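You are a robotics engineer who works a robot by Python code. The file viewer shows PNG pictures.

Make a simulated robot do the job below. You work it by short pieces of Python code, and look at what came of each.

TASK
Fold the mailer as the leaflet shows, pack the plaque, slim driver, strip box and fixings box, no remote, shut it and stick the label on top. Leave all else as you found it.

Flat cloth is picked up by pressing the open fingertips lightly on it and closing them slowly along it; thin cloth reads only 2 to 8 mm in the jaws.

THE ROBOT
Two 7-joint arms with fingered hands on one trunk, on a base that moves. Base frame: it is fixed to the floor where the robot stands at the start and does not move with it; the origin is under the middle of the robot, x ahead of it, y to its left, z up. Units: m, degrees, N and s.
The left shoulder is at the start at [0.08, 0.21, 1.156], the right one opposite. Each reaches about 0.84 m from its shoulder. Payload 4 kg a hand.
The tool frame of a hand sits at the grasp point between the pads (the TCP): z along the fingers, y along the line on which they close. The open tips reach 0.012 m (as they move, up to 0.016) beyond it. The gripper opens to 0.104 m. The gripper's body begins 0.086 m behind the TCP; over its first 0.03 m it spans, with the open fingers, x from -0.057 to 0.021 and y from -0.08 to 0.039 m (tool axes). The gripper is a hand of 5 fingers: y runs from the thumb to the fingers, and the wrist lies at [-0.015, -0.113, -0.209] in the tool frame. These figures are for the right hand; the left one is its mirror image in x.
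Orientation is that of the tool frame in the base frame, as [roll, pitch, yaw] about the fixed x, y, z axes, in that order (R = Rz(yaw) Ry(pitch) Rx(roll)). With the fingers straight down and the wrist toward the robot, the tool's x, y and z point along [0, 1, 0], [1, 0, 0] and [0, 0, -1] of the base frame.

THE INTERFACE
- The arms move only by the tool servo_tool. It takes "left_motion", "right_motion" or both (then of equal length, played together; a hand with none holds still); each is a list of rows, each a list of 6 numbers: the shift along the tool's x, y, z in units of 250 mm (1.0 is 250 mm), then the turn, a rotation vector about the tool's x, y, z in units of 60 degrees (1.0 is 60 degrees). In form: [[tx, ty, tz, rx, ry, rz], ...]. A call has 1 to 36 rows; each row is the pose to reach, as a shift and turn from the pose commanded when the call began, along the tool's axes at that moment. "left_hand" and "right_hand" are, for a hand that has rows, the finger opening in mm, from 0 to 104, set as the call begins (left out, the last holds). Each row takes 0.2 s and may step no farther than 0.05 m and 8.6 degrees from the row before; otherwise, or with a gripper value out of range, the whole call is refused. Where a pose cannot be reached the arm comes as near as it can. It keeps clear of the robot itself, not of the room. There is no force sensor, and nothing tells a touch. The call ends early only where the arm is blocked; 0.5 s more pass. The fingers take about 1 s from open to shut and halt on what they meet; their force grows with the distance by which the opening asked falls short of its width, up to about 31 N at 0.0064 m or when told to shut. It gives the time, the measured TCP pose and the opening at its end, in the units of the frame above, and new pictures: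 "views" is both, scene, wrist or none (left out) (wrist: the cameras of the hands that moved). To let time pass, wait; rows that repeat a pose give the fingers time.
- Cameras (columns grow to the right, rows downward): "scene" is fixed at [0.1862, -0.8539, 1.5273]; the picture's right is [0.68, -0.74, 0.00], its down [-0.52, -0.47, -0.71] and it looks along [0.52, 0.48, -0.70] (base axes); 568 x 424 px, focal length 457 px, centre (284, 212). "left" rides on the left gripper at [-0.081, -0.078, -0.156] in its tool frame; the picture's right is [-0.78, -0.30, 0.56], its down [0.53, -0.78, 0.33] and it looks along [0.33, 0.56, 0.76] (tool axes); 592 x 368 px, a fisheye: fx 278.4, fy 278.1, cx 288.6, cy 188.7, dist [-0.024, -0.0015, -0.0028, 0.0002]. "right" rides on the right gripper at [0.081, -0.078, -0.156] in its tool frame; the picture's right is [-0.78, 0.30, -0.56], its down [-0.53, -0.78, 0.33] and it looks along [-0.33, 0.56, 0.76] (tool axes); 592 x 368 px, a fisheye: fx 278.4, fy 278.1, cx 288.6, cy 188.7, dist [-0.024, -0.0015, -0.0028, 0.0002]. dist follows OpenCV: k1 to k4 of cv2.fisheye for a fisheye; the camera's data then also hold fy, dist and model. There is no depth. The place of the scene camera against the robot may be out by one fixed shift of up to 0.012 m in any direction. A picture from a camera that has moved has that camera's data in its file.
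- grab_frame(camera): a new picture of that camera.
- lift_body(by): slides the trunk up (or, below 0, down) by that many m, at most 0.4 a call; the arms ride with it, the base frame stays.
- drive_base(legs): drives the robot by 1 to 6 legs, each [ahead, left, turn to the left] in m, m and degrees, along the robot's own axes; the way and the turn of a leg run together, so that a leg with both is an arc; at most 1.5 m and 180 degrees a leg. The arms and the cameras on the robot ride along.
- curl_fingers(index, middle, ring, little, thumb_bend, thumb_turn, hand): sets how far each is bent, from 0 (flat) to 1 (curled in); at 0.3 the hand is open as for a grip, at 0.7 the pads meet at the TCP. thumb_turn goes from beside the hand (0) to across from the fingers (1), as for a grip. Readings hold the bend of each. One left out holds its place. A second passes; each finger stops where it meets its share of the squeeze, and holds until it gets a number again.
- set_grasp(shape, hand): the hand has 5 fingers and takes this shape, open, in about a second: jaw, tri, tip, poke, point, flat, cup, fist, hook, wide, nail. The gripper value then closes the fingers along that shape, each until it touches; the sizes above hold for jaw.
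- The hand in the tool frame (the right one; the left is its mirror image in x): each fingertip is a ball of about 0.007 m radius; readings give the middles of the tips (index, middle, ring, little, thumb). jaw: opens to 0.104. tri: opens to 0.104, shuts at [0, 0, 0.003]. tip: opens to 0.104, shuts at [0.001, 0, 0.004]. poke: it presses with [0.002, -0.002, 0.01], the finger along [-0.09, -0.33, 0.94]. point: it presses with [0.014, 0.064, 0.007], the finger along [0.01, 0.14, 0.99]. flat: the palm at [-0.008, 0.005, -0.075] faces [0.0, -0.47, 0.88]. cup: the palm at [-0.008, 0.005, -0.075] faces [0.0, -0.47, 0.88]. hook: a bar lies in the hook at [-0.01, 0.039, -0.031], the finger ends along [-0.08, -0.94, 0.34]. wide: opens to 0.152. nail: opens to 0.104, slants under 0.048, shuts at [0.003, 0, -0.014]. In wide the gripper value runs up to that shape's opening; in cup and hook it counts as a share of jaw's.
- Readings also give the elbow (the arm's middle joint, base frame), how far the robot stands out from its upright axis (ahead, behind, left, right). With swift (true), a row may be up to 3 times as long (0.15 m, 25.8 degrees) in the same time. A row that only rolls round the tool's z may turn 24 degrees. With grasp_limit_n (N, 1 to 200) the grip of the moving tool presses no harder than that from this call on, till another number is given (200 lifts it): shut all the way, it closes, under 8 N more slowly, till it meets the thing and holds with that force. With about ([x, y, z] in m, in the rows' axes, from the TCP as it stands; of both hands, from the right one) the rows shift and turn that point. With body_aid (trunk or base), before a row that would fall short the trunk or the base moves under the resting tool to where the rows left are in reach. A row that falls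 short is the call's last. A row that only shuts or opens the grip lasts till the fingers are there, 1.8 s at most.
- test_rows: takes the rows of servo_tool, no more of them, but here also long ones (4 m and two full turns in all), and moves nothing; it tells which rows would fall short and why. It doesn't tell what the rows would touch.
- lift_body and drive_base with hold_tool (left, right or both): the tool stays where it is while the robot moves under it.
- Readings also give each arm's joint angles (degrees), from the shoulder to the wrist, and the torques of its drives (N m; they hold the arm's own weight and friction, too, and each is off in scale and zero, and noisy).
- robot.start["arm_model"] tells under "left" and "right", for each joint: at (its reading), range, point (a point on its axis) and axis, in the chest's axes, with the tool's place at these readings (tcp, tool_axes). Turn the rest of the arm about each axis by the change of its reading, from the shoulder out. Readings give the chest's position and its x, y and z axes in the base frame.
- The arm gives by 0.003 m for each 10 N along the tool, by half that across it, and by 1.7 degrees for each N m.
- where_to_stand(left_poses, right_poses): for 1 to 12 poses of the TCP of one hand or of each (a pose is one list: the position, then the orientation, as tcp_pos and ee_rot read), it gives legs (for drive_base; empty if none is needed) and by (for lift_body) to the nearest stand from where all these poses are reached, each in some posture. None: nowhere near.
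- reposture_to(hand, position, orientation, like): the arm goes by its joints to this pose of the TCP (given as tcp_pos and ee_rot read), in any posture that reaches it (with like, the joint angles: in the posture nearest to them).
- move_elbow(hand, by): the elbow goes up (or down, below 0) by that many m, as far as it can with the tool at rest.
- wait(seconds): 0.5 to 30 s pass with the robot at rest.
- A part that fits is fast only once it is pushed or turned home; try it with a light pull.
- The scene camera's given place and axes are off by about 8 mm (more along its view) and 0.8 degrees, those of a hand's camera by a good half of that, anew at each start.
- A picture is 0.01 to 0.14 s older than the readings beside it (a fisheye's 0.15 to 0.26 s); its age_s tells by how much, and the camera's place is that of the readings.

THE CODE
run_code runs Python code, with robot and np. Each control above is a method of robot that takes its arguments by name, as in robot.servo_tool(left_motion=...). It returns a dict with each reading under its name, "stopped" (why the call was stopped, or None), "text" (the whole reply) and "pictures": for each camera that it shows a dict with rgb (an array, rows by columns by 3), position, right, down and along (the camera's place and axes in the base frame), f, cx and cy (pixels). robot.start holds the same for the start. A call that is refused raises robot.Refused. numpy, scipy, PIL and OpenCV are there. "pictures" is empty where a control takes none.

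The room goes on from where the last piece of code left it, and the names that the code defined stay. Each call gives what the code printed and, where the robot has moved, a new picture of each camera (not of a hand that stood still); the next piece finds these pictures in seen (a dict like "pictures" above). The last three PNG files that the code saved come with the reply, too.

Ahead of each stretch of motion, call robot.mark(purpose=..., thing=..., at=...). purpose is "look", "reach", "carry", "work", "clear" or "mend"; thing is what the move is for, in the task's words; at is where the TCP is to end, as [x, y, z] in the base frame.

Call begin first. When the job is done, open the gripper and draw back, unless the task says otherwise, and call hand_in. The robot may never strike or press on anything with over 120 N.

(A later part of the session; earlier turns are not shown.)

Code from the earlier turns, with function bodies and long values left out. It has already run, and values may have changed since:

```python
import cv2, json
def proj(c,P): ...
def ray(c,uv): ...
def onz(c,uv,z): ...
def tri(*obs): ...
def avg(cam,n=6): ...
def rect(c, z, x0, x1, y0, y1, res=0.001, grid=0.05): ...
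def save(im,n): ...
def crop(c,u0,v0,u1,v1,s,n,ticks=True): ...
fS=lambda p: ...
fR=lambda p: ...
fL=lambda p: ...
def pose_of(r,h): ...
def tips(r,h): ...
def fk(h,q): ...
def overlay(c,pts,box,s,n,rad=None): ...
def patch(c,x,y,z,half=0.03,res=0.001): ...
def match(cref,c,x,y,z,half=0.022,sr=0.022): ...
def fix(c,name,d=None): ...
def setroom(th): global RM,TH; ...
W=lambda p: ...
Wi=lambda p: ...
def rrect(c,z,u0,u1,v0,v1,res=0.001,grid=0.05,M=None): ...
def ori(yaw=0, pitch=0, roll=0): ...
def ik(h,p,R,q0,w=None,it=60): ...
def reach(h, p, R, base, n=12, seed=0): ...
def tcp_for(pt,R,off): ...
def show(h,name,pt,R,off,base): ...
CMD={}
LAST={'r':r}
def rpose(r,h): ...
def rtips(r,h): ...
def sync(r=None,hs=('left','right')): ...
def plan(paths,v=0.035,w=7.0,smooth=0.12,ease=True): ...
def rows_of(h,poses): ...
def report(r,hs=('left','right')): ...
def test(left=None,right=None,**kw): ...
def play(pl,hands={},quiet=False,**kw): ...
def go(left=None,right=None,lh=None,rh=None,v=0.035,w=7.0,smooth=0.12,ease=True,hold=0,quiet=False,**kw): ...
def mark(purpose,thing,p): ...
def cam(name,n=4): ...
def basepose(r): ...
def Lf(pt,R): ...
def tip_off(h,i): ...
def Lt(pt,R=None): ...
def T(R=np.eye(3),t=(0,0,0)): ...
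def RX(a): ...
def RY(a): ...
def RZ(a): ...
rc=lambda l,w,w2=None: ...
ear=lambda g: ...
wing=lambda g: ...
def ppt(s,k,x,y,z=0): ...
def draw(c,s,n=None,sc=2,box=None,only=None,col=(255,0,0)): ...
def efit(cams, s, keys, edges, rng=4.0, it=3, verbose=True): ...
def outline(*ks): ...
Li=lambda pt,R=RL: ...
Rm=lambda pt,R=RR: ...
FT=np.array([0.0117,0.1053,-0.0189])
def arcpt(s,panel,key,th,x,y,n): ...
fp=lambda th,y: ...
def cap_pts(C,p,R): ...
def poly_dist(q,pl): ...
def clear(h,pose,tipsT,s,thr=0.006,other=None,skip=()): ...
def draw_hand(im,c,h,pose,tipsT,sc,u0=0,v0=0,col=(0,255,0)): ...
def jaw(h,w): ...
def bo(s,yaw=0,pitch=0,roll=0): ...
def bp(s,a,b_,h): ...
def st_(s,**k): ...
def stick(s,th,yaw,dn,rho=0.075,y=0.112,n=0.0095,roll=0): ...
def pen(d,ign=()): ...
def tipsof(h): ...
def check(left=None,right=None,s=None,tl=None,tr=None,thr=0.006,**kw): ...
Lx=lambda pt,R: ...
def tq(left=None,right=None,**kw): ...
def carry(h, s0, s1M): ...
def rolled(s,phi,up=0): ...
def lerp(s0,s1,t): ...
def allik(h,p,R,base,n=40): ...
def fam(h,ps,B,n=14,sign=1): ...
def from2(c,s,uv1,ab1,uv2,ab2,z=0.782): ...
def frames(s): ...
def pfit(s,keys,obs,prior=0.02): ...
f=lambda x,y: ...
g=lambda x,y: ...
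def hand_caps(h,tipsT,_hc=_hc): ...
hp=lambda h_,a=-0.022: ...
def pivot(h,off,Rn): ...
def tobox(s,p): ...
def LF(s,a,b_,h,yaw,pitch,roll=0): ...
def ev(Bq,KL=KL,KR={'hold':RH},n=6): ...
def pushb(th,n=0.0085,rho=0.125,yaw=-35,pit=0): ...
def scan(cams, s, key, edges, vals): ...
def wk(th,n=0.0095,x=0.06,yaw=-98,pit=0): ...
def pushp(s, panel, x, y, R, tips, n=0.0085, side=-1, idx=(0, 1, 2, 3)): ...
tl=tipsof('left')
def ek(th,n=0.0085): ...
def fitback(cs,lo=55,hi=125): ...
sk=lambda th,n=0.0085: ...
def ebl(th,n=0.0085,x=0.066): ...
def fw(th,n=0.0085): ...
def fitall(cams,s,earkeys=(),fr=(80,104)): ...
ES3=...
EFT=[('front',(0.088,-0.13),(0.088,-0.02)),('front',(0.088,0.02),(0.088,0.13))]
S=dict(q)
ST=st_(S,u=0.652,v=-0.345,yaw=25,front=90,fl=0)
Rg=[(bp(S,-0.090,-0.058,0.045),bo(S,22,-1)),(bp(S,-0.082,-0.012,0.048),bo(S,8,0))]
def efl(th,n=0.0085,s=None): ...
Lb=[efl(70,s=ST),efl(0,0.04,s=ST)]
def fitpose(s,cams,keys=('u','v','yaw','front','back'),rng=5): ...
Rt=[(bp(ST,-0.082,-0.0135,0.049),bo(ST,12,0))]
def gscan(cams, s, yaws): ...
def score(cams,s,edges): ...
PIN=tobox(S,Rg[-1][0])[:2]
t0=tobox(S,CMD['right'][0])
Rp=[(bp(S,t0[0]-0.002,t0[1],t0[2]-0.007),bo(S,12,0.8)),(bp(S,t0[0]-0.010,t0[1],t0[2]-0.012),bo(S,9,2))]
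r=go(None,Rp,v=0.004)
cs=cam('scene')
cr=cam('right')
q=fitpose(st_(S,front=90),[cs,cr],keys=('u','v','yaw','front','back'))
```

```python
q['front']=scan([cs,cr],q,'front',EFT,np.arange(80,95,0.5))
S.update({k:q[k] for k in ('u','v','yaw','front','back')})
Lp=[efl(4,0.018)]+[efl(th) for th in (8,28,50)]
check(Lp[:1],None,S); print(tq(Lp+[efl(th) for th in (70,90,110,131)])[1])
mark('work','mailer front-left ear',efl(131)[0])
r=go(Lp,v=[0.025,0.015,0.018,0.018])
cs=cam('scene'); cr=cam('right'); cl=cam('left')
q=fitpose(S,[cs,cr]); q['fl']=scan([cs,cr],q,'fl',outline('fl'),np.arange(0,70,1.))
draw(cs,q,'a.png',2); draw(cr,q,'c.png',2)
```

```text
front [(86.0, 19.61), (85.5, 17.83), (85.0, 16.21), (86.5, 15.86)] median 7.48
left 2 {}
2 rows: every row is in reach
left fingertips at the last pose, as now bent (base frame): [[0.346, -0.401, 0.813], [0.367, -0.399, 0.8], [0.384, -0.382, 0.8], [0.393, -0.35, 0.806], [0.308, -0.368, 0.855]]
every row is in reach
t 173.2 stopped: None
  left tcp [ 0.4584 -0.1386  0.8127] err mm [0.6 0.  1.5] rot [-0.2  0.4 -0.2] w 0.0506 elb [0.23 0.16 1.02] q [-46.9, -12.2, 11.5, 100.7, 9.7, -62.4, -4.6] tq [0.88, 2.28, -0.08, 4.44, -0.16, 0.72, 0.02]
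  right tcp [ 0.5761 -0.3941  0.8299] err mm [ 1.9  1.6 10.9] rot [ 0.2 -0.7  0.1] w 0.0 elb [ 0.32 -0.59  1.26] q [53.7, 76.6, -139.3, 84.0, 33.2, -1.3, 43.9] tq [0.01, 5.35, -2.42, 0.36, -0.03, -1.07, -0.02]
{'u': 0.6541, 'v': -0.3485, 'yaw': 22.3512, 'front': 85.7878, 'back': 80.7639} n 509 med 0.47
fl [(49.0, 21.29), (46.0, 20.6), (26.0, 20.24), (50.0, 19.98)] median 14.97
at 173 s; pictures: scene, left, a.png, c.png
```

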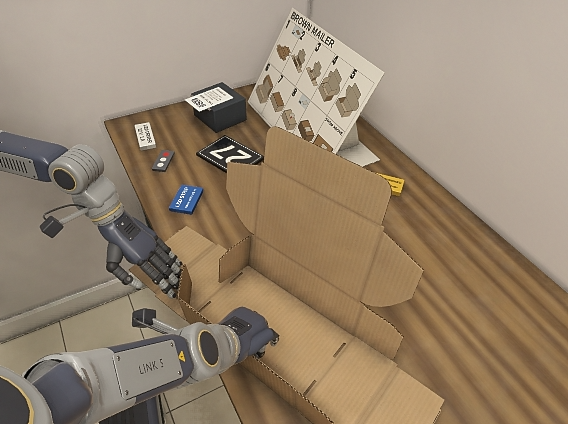

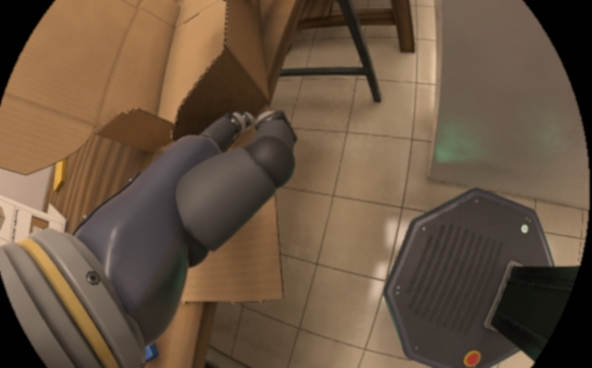

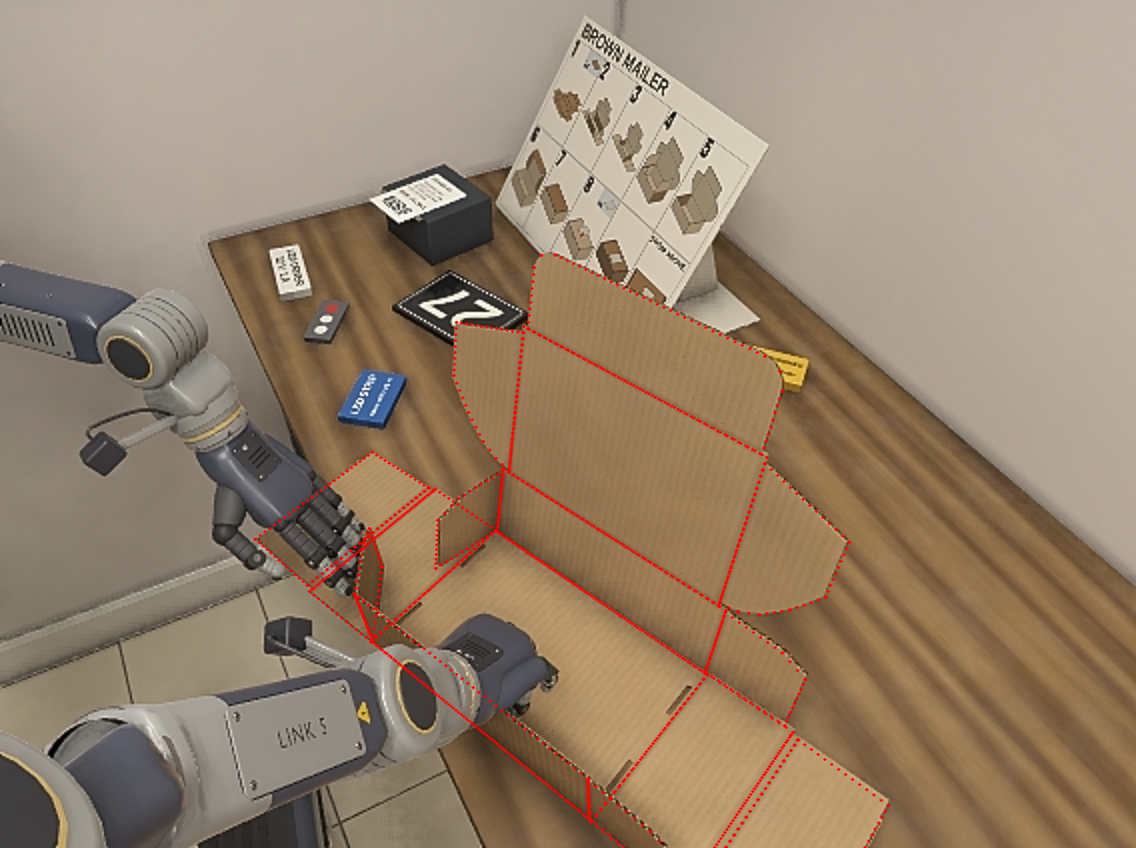

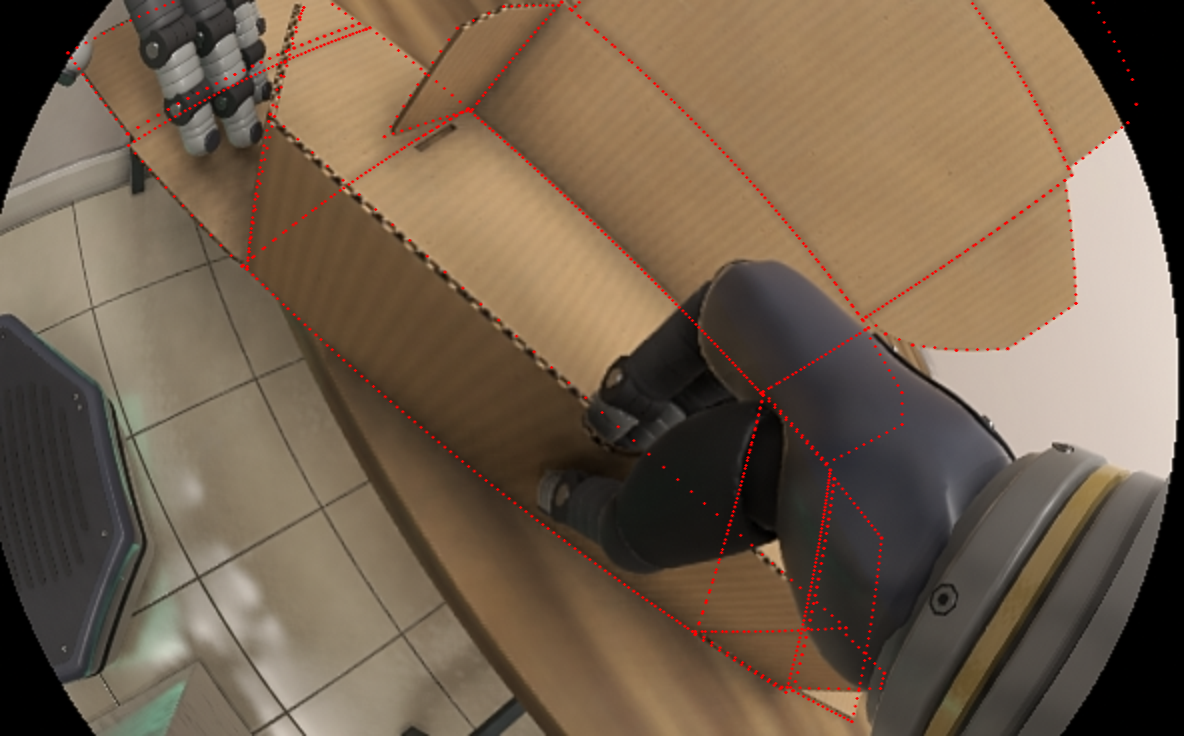

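```python
Lp=[efl(th) for th in (70,90,110,132)]
for th in (90,110,132): print(th,clear('left',efl(th),tl,st_(S,fl=th),0.01,other=('right',rpose(LAST['r'],'right'),tipsof('right'))))
r=go(Lp,v=0.018)
cs=cam('scene'); cr=cam('right'); cl=cam('left')
q=fitpose(S,[cs,cr]); q['fl']=scan([cs,cr],q,'fl',outline('fl'),np.arange(100,145,1.))
draw(cs,q,'a.png',2); draw(cr,q,'c.png',2)
```

```text
90 {'t0-fl': 5, 't1-fl': -1, 't2-fl': 8}
110 {'t0-fl': -1, 't1-fl': 1, 't3-bl': 7}
132 {'tt-front': 4, 'f0-fl': 9, 't0-fl': -1, 't1-fl': 9, 'tt-fl': 4}
t 175.3 stopped: None
  left tcp [ 0.5461 -0.1815  0.8549] err mm [ 1.  -1.6  1.5] rot [ 0.   0.2 -0.1] w 0.0509 elb [0.28 0.07 1.01] q [-51.6, 7.5, 8.4, 91.1, -17.0, -73.1, -15.7] tq [-0.24, 5.35, -0.86, 4.44, -0.04, 0.71, 0.03]
  right tcp [ 0.5761 -0.3941  0.8299] err mm [ 1.9  1.6 10.9] rot [ 0.2 -0.7  0.1] w 0.0 elb [ 0.32 -0.59  1.26] q [53.7, 76.6, -139.3, 84.1, 33.2, -1.4, 43.9] tq [0.14, 5.37, -2.27, 0.06, -0.04, -1.09, -0.05]
{'u': 0.654, 'v': -0.348, 'yaw': 22.1324, 'front': 86.0122, 'back': 80.8055} n 504 med 0.5
fl [(130.0, 17.42), (131.0, 17.04), (132.0, 15.8), (129.0, 14.55)] median 10.16
at 175 s; pictures: scene, left, a.png, c.png
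```

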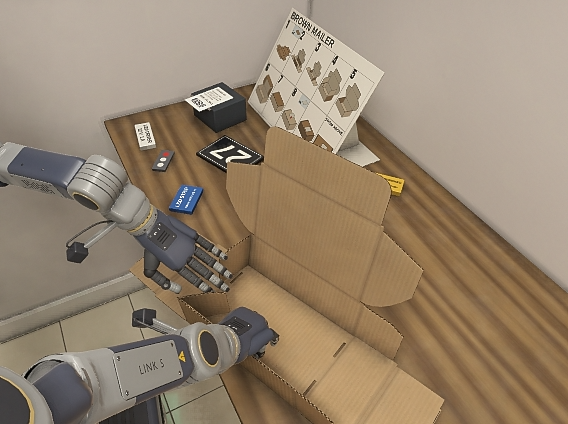

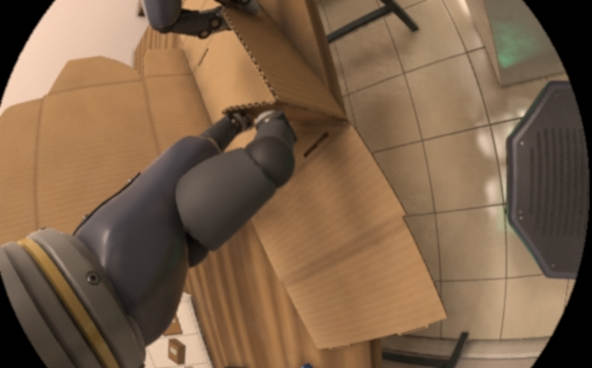

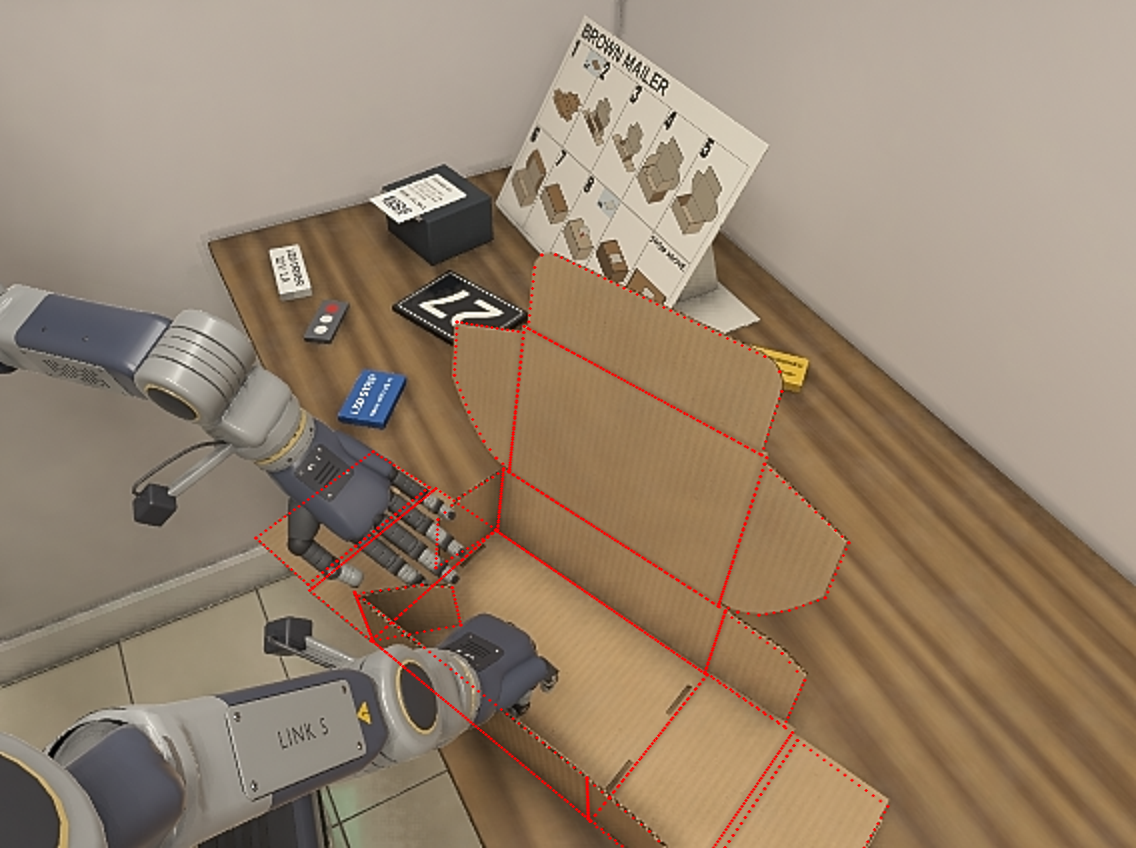

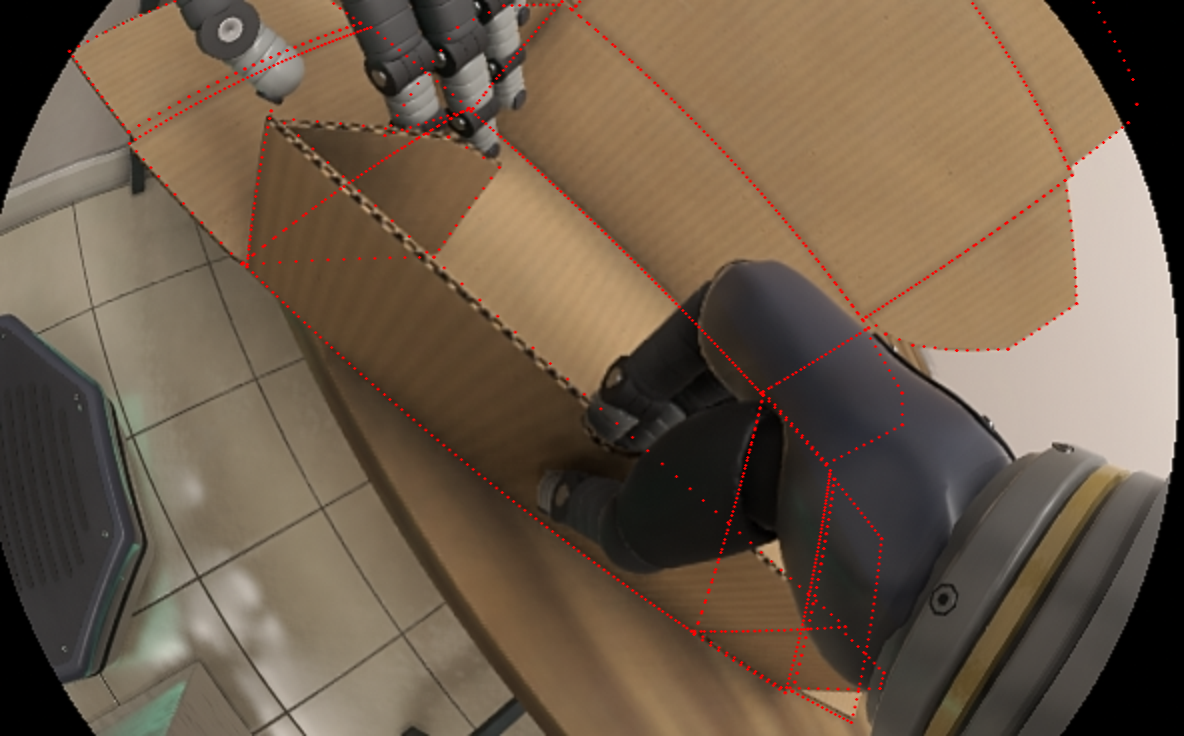

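```python
S.update({k:q[k] for k in ('u','v','yaw','front','back')}); S.update(fl=87,bl=85)
def side(s_,m_,a=-0.02,x=0.066,pit=18,n=0.009,s=None,yaw=-90):
    s2=st_(s or S,sl=s_,ml=m_,il=m_); R=bo(s2,yaw,pit); return (tcp_for(ppt(s2,'il',x,-a,-n),R,FT),R)
print(tobox(S,ppt(S,'il',0.066,0.055,0)))
Lr=[efl(110),efl(86,0.013),LF(S,-0.04,0.25,0.05,-88,2),LF(S,-0.055,0.335,0.02,-90,14)]
Lu=[LF(S,-0.055,0.335,-0.018,-90,18),LF(S,-0.055,0.295,-0.019,-90,18)]
La=[side(2,3,-0.055),side(15,10,-0.05),side(35,12,-0.04),side(55,12,-0.03),side(75,12,-0.022),side(90,14,-0.02)]
Lo=[side(90,25),side(90,35),side(90,45)]
check(Lr+Lu,None,S); print(tq(Lr+Lu+La+Lo)[1])
tl2=np.array(tl); tl2[4]=[0,-0.008,0.003]
for (s_,m_),P in zip([(2,3),(15,10),(35,12),(55,12),(75,12),(90,14),(90,25),(90,35),(90,45)],La+Lo): print(s_,m_,tobox(S,P[0]+P[1]@FT).round(3),tobox(S,P[0]+P[1]@tl2[4]).round(3),clear('left',P,tl2,st_(S,sl=s_,ml=m_,il=m_),0.012,other=('right',rpose(LAST['r'],'right'),tipsof('right'))))
for m_ in (25,35,45,55,65): print(m_,clear('right',rpose(LAST['r'],'right'),tipsof('right'),st_(S,sl=90,ml=m_,il=m_),0.03))
```

```text
[-0.055  0.295  0.   ]
left 12 {'f0-fl': (-6, 0), 't0-fl': (-8, 0), 'f1-fl': (-3, 0), 't1-fl': (-8, 1), 't2-fl': (-4, 1), 't0-il': (6, 11), 't1-il': (2, 11), 't2-il': (5, 11)}
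12 rows: every row is in reach
left fingertips at the last pose, as now bent (base frame): [[0.411, -0.241, 0.764], [0.434, -0.251, 0.764], [0.455, -0.241, 0.765], [0.475, -0.213, 0.765], [0.379, -0.184, 0.775]]
every row is in reach
2 3 [-0.055  0.296  0.004] [-0.067  0.397 -0.052] {'t0-il': -4, 'f1-il': 7, 't1-il': -3, 't2-il': -3, 't3-il': 11}
15 10 [-0.05   0.285  0.057] [-0.062  0.386  0.001] {'t0-il': 3, 't1-il': -1, 't2-il': 2}
35 12 [-0.04   0.252  0.108] [-0.052  0.353  0.053] {'t0-il': 7, 't1-il': -1, 't2-il': 6}
55 12 [-0.03   0.208  0.143] [-0.042  0.309  0.087] {'t0-il': 10, 't1-il': -1, 't2-il': 8}
75 12 [-0.022  0.155  0.16 ] [-0.034  0.256  0.104] {'t0-il': 11, 't1-il': -1, 't2-il': 9}
90 14 [-0.02   0.108  0.159] [-0.032  0.209  0.103] {'t0-il': 11, 't1-il': -1, 't2-il': 9}
90 25 [-0.02   0.085  0.145] [-0.032  0.186  0.089] {'t0-il': 9, 't1-il': 0, 't2-il': 7}
90 35 [-0.02   0.07   0.126] [-0.032  0.171  0.07 ] {'t0-il': 6, 't1-il': 0, 't2-il': 5}
90 45 [-0.02   0.062  0.103] [-0.032  0.163  0.048] {'f0-il': 12, 't0-il': 2, 'f1-il': 7, 't1-il': 0, 'f2-il': 9, 't2-il': 2, 't3-il': 0}
25 {'f0-front': 15, 't0-front': -6, 'f1-front': 25, 't1-front': -4, 'f2-front': 22, 't2-front': -5, 'thumb-front': 12, 'tt-front': -2}
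35 {'f0-front': 15, 't0-front': -6, 'f1-front': 25, 't1-front': -4, 'f2-front': 22, 't2-front': -5, 'thumb-front': 12, 'tt-front': -2}
45 {'f0-front': 15, 't0-front': -6, 'f1-front': 25, 't1-front': -4, 'f2-front': 22, 't2-front': -5, 'thumb-front': 12, 'tt-front': -2}
55 {'f0-front': 15, 't0-front': -6, 'f1-front': 25, 't1-front': -4, 'f2-front': 22, 't2-front': -5, 'thumb-front': 12, 'tt-front': -2}
65 {'f0-front': 15, 't0-front': -6, 'f1-front': 25, 't1-front': -4, 'f2-front': 22, 't2-front': -5, 'thumb-front': 12, 'tt-front': -2}
at 175 s; pictures: scene
```

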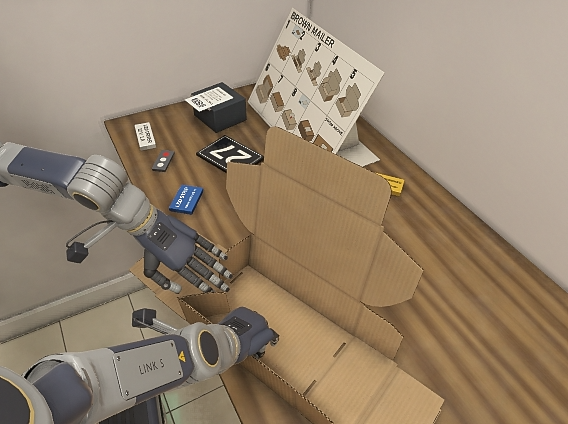

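```python
mark('reach','mailer left side panel',Lu[-1][0])
r=go(Lr+Lu[:1],v=[0.018,0.018,0.035,0.035,0.025])
r=robot.curl_fingers(thumb_bend=0.7,thumb_turn=1.0,hand='left'); LAST['r']=r; tl=tipsof('left'); print(np.round(tl,4))
cs=cam('scene'); cr=cam('right'); cl=cam('left')
q=fitpose(S,[cs,cr]); q['fl']=scan([cs,cr],q,'fl',outline('fl'),np.arange(60,120,1.)); q['bl']=scan([cs,cr],q,'bl',outline('bl'),np.arange(60,120,1.))
draw(cs,q,'a.png',2); draw(cl,q,'b.png',2); draw(cr,q,'c.png',2)
```

```text
t 178.7 stopped: None
  left tcp [0.4317 0.0257 0.7148] err mm [1.2 1.2 1.3] rot [ 0.3 -0.2 -0. ] w 0.0508 elb [0.15 0.22 1.07] q [-39.7, -33.6, 31.9, 73.8, 101.1, -47.8, -119.5] tq [0.65, -2.75, 0.43, 3.3, 0.81, -0.49, -0.01]
  right tcp [ 0.5758 -0.3941  0.8298] err mm [ 1.7  1.6 10.8] rot [ 0.1 -0.8  0.1] w 0.0 elb [ 0.32 -0.59  1.26] q [53.7, 76.7, -139.3, 84.0, 33.2, -1.3, 43.9] tq [-0.19, 5.24, -2.2, 0.73, 0.02, -0.92, -0.01]
[[-0.0109  0.0959 -0.0246]
 [ 0.012   0.1052 -0.0193]
 [ 0.0328  0.0969 -0.0229]
 [ 0.0542  0.0715 -0.0305]
 [-0.0715 -0.0031 -0.0224]]
{'u': 0.6542, 'v': -0.3482, 'yaw': 22.1339, 'front': 85.108, 'back': 80.7377} n 512 med 0.48
fl [(86.0, 22.43), (85.0, 19.75), (87.0, 19.11), (84.0, 17.65)] median 7.26
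bl [(87.0, 20.3), (86.0, 19.97), (85.0, 18.08), (88.0, 17.92)] median 8.55
at 180 s; pictures: scene, left, a.png, b.png, c.png
```

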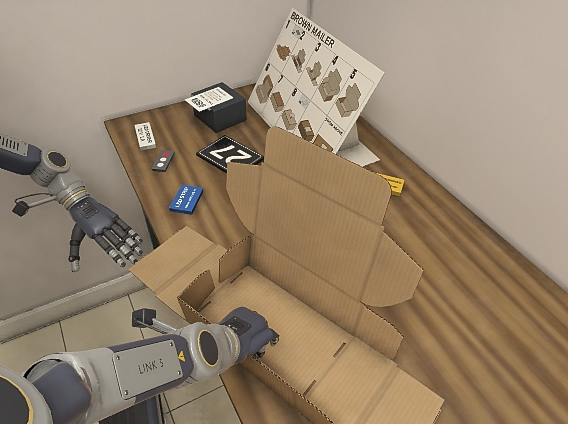

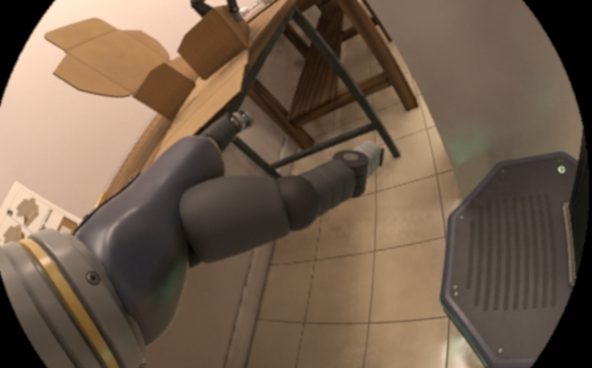

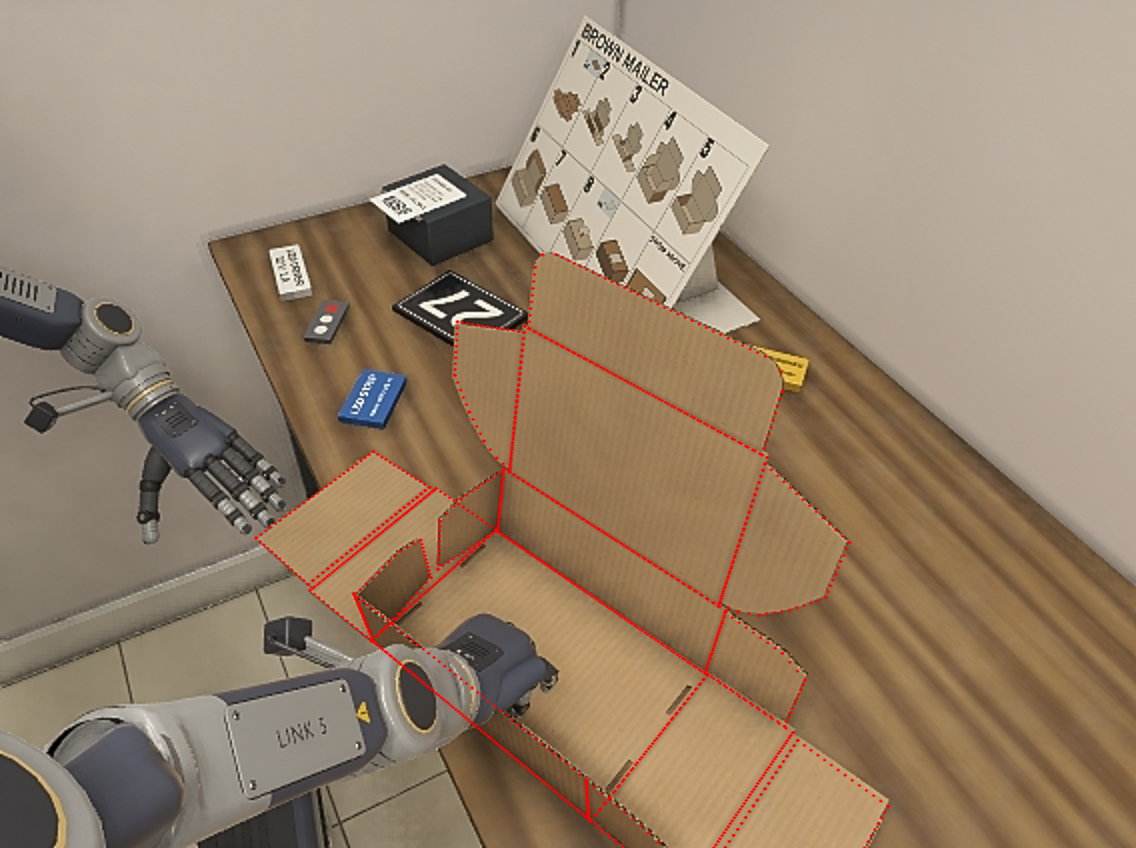

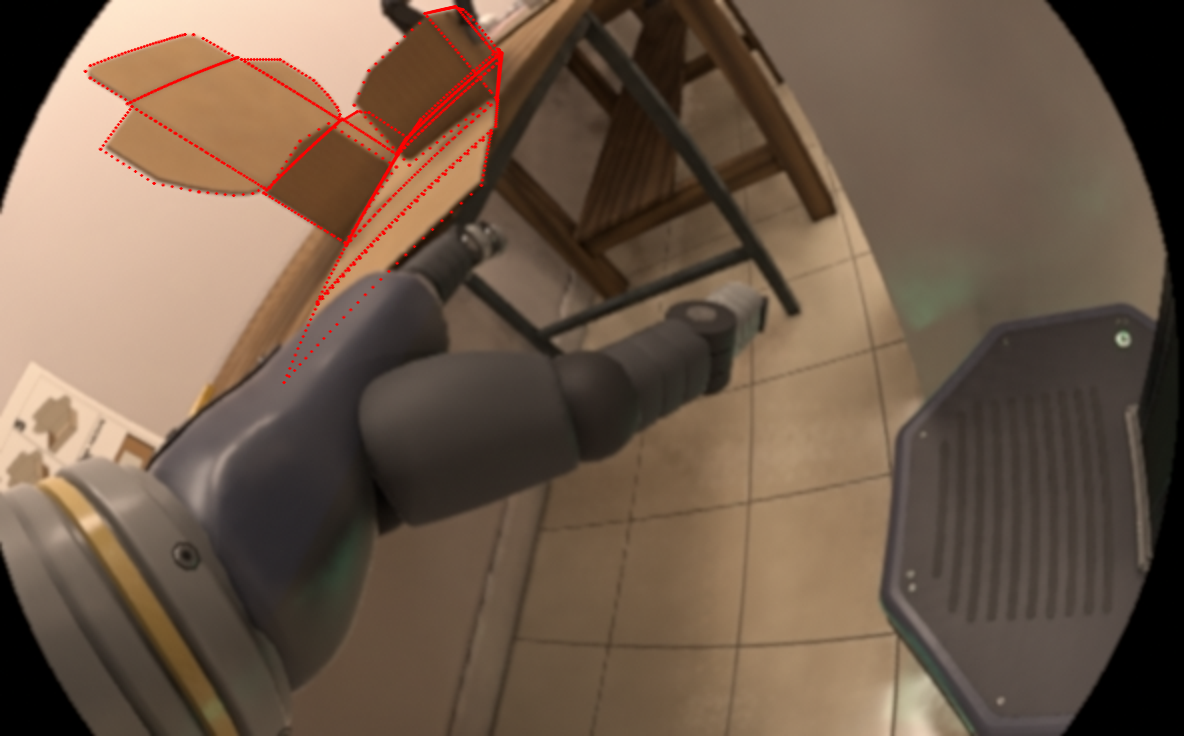

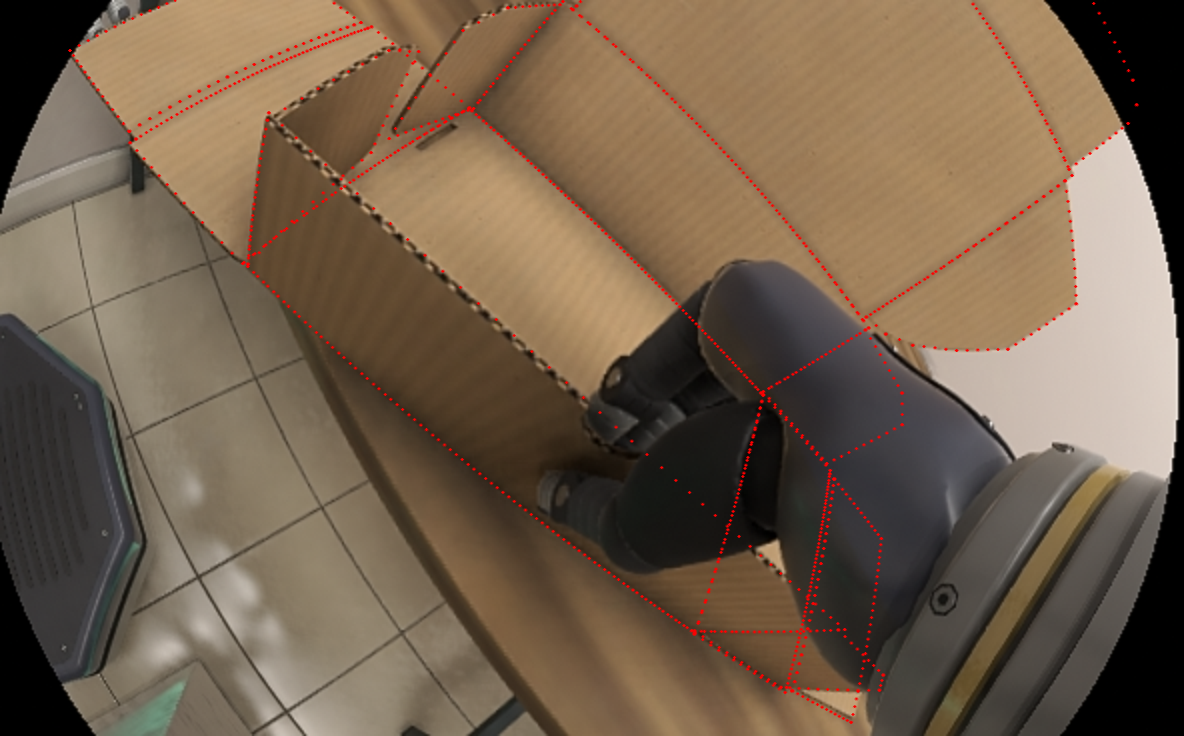

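```python
print(r['left_bend'], r['text'][:600])
g=robot.grab_frame(camera='left'); print({k:v for k,v in g.items() if k not in('pictures','text')}.keys()); print(g['text'][:1200])
```

```text
[0.0, 0.0, 0.0, 0.05, 0.75, 0.32] time: 180.0
left_tcp_pos: [0.4163, -0.1171, 0.7149]
left_ee_rot: [162.2, -0.3, 3.0]
left_grip_width: 0.1007
left_shape: fingers
left_bend: [0.0, 0.0, 0.0, 0.05, 0.75, 0.32]
left_fingertips: [[-0.0109, 0.0959, -0.0246], [0.012, 0.1052, -0.0193], [0.0328, 0.0969, -0.0229], [0.0542, 0.0715, -0.0305], [-0.0715, -0.0031, -0.0224]]
left_joint angles: [-39.7, -33.6, 31.9, 73.8, 101.1, -47.8, -119.5]
left_joint torques: [0.46, -2.76, 0.28, 3.28, 0.8, -0.48, -0.02]
left_elbow: [0.2158, 0.1577, 1.071]
right_tcp_pos: [0.4152, -0.5608, 0.8298]
right_ee_rot: [177.3, 0.3, 102.4]
right_grip_width: 0.0
right_
dict_keys(['stopped', 'taken'])
taken
at 180 s; pictures: none, as the robot has not moved
```

```python
cl=cam('left'); cs=cam('scene'); p,R=rpose(LAST['r'],'left')
for t in (tl[4],[0,-0.008,0.003]): print(proj(cl,W(p+R@np.array(t))),proj(cs,W(p+R@np.array(t))))
crop(cl,150,60,450,300,3,'a.png'); crop(cs,0,170,170,310,5,'b.png')
```

```text
[[371.2555 169.2969]] [[ 76.2434 268.3009]]
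[[295.2355 247.7641]] [[107.5996 257.0906]]
at 180 s; pictures: a.png, b.png
```

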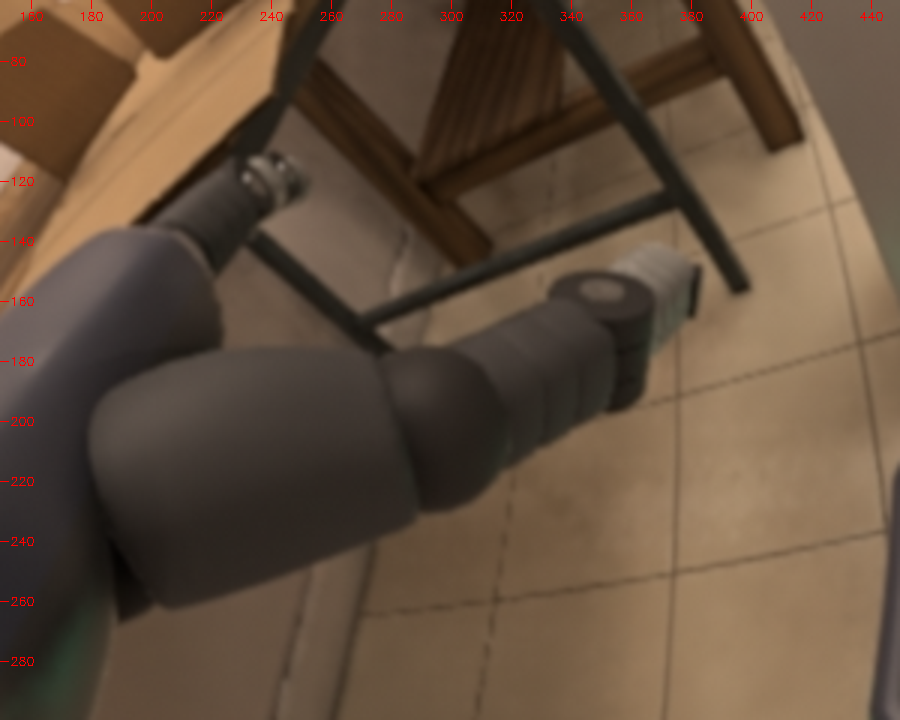

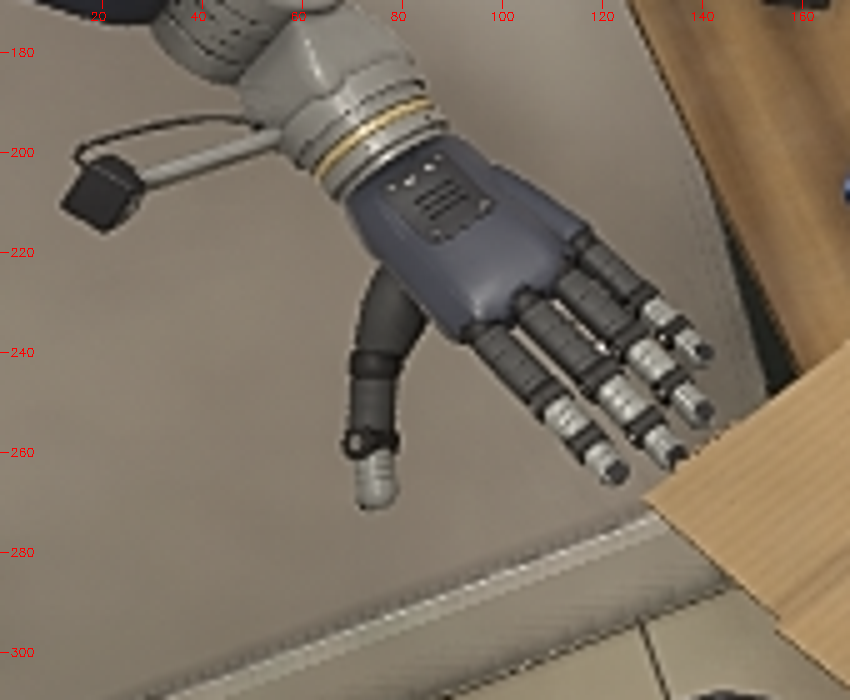

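```python
S.update({k:q[k] for k in ('u','v','yaw','front','back')}); S.update(fl=86,bl=86)
Lu=[LF(S,-0.055,0.290,-0.019,-90,18)]
La=[side(2,3,-0.055,0.059),side(15,9,-0.05,0.058),side(35,11,-0.04,0.058),side(55,11,-0.03,0.058),side(75,11,-0.022,0.058),side(90,13,-0.02,0.06)]
check(Lu,None,S); print(tq(Lu+La)[1])
mark('work','mailer left side wall',La[-1][0])
r=go(Lu+La,v=[0.02,0.015,0.025,0.025,0.025,0.025,0.02])
print(r['left_bend']); tl=tipsof('left'); print(np.round(tl,4))
cs=cam('scene'); cr=cam('right'); cl=cam('left')
q=st_(S,sl=90,ml=13,il=13,fl=90,bl=90)
draw(cs,q,'a.png',3,box=(110,140,400,380)); draw(cl,q,'b.png',2); draw(cr,q,'c.png',2)
```

```text
left 2 {'t0-il': (3, 1), 'f1-il': (2, 1), 't1-il': (1, 1), 't2-il': (4, 1)}
2 rows: every row is in reach
left fingertips at the last pose, as now bent (base frame): [[0.412, -0.247, 0.766], [0.434, -0.257, 0.764], [0.456, -0.246, 0.765], [0.475, -0.218, 0.765], [0.346, -0.157, 0.733]]
every row is in reach
t 183.6 stopped: None
  left tcp [ 0.5481 -0.1682  0.886 ] err mm [1.3 0.1 0.3] rot [ 0.3 -0.1  0.1] w 0.1044 elb [0.24 0.15 1.02] q [-59.1, -10.1, 39.6, 100.0, 46.2, -51.3, -51.6] tq [0.09, 2.1, -0.46, 4.65, 0.99, 0.73, -0.05]
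  right tcp [ 0.5759 -0.394   0.8298] err mm [ 1.8  1.7 10.8] rot [ 0.2 -0.7  0.1] w 0.0 elb [ 0.32 -0.59  1.26] q [53.7, 76.5, -139.3, 83.9, 33.2, -1.3, 43.9] tq [-0.06, 5.37, -2.12, 0.35, -0.01, -0.94, -0.01]
[0.0, 0.0, 0.0, 0.05, 0.33, 0.36]
[[-0.0109  0.0959 -0.0246]
 [ 0.0102  0.1063 -0.0177]
 [ 0.0328  0.0969 -0.0229]
 [ 0.0542  0.0715 -0.0305]
 [-0.0631 -0.0109 -0.0132]]
at 184 s; pictures: scene, left, a.png, b.png, c.png
```

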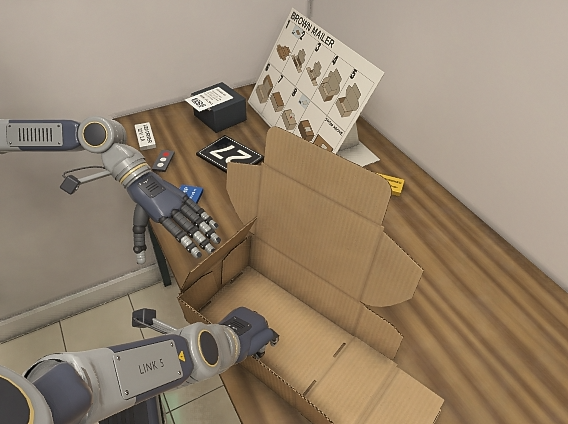

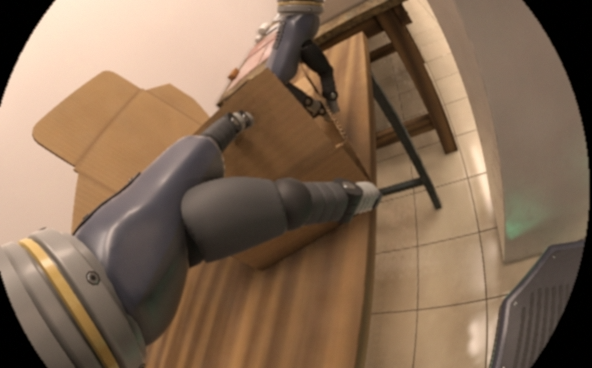

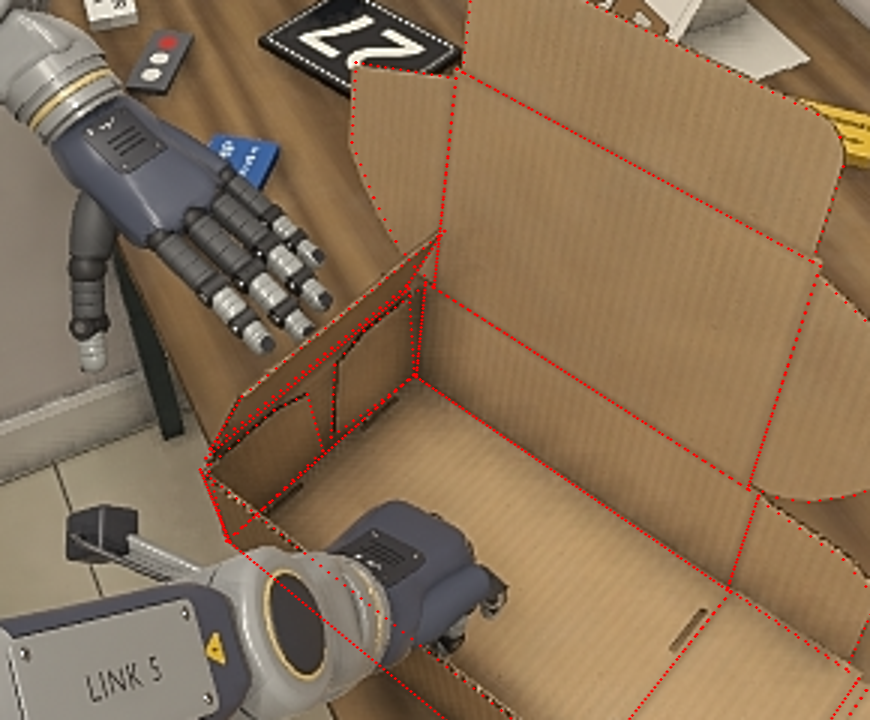

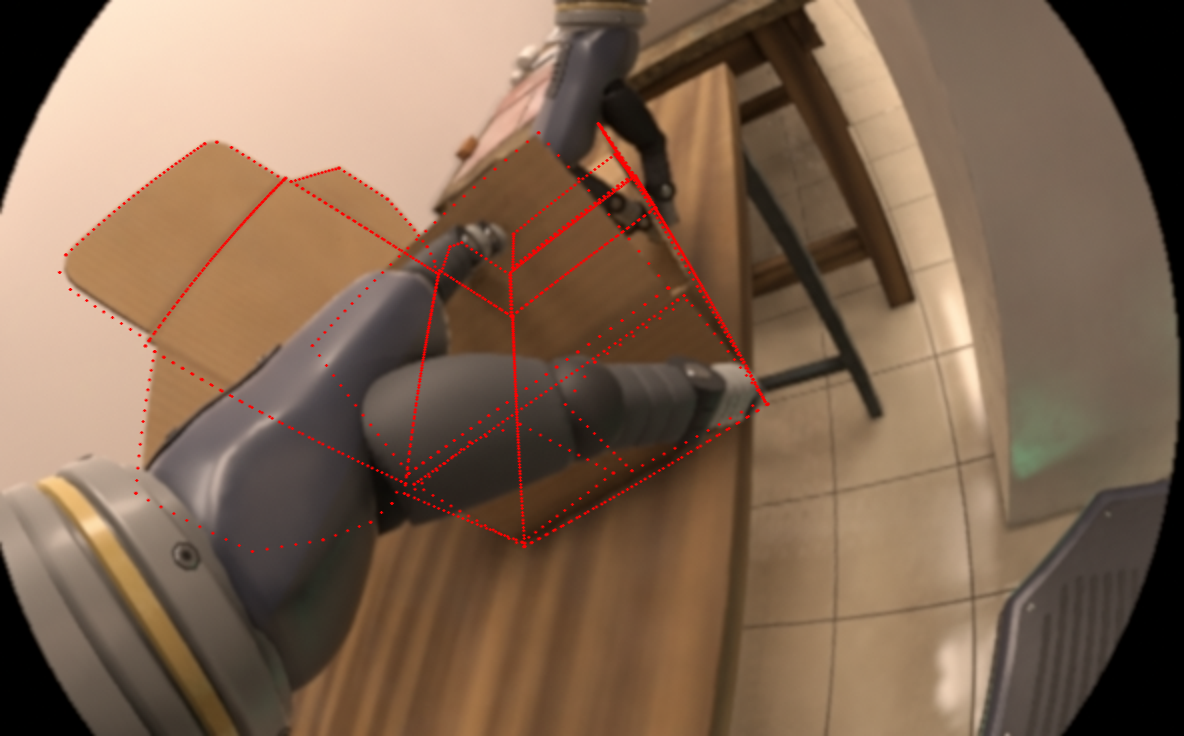

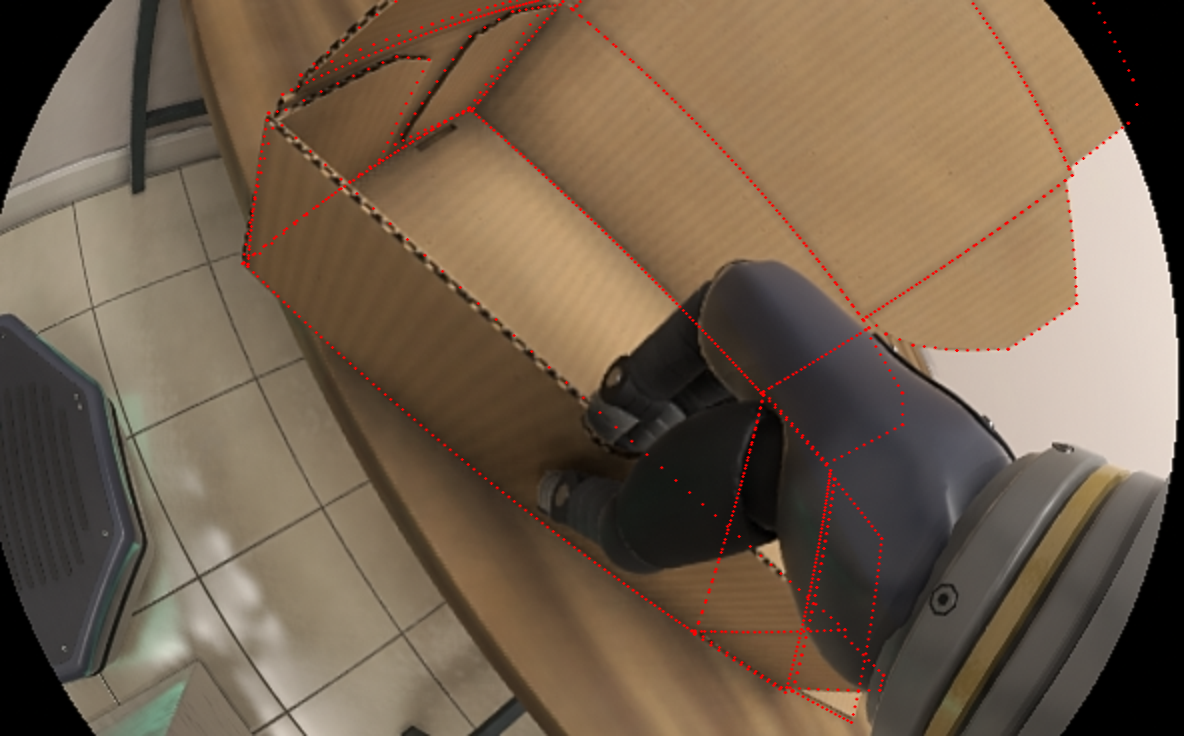

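```python
r=robot.curl_fingers(thumb_bend=0.7,thumb_turn=1.0,hand='left'); LAST['r']=r; tl=tipsof('left'); print(r['time'],r['stopped'],r['left_bend']); print(np.round(tl,4))
print(r['text'][:200], '...', r['text'][-400:])
```

```text
184.9 None [0.0, 0.0, 0.0, 0.05, 0.33, 0.39]
[[-0.0109  0.0959 -0.0246]
 [ 0.011   0.1061 -0.0181]
 [ 0.0328  0.0969 -0.0229]
 [ 0.0542  0.0715 -0.0305]
 [-0.0617 -0.0099 -0.0117]]
time: 184.9
left_tcp_pos: [0.4628, -0.3381, 0.886]
left_ee_rot: [162.1, -0.3, 3.0]
left_grip_width: 0.103
left_shape: fingers
left_bend: [0.0, 0.0, 0.0, 0.05, 0.33, 0.39]
left_fingertips: [[-0.0109, 0 ... 5, -139.3, 83.9, 33.2, -1.3, 43.9]
right_joint torques: [-0.04, 5.38, -2.18, 0.39, -0.04, -1.0, -0.04]
right_elbow: [0.1082, -0.6646, 1.2576]
trunk travel left (down, up): [-0.687, 0.153]
robot x, y, heading: [0.1216, -0.15, -29.4]
stands out: [0.527, 0.27, 0.323, 0.528]
chest position: [0.118, -0.1499, 1.3124]
chest axes: [[0.8742, -0.4856, -0.0001], [0.4856, 0.8742, -0.0001], [0.0002, 0.0, 1.0]]
at 185 s; pictures: scene
```

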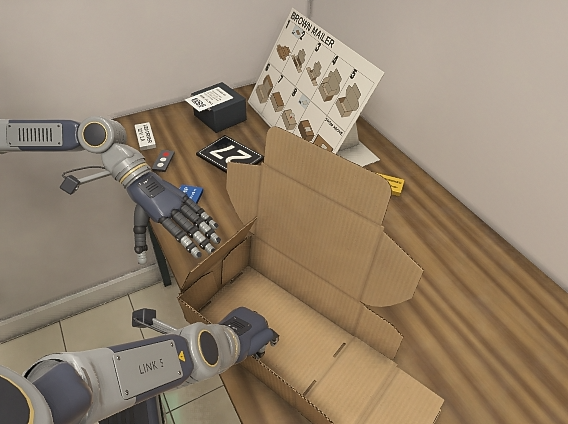

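```python
Lo=[side(90,20,-0.015,0.062),side(90,27,-0.01,0.064)]
mark('work','mailer left inner panel',Lo[-1][0])
r=go(Lo,v=0.012,grasp_limit_n=200); print(r['left_bend']); print(np.round(tipsof('left'),4))
if r['left_bend'][5]<0.85:
    r=robot.curl_fingers(thumb_bend=0.7,thumb_turn=1.0,hand='left'); LAST['r']=r; print(r['time'],r['stopped'],r['left_bend']); print(np.round(tipsof('left'),4))
tl=tipsof('left')
```

```text
t 186.1 stopped: None
  left tcp [ 0.5679 -0.1918  0.8733] err mm [0.6 0.4 1.2] rot [-0.1 -0.3 -0.1] w 0.1034 elb [0.25 0.11 1.02] q [-58.7, -3.1, 40.9, 93.0, 44.4, -51.6, -55.5] tq [1.13, 3.81, -0.16, 4.14, 0.6, 0.66, -0.03]
  right tcp [ 0.5758 -0.3941  0.8298] err mm [ 1.7  1.6 10.8] rot [ 0.2 -0.7  0.1] w 0.0 elb [ 0.32 -0.59  1.26] q [53.7, 76.5, -139.3, 83.9, 33.2, -1.3, 43.9] tq [-0.19, 5.37, -2.23, 0.33, 0.01, -0.95, -0.02]
[0.0, 0.0, 0.0, 0.05, 0.75, 0.41]
[[-0.0109  0.0959 -0.0246]
 [ 0.0094  0.1063 -0.0188]
 [ 0.0328  0.0969 -0.0229]
 [ 0.0542  0.0715 -0.0305]
 [-0.0575 -0.0118 -0.0088]]
187.4 None [0.0, 0.0, 0.0, 0.05, 0.75, 0.49]
[[-0.0109  0.0959 -0.0246]
 [ 0.0094  0.1063 -0.0188]
 [ 0.0328  0.0969 -0.0229]
 [ 0.0542  0.0715 -0.0305]
 [-0.0515 -0.0132 -0.0055]]
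at 187 s; pictures: scene, left
```

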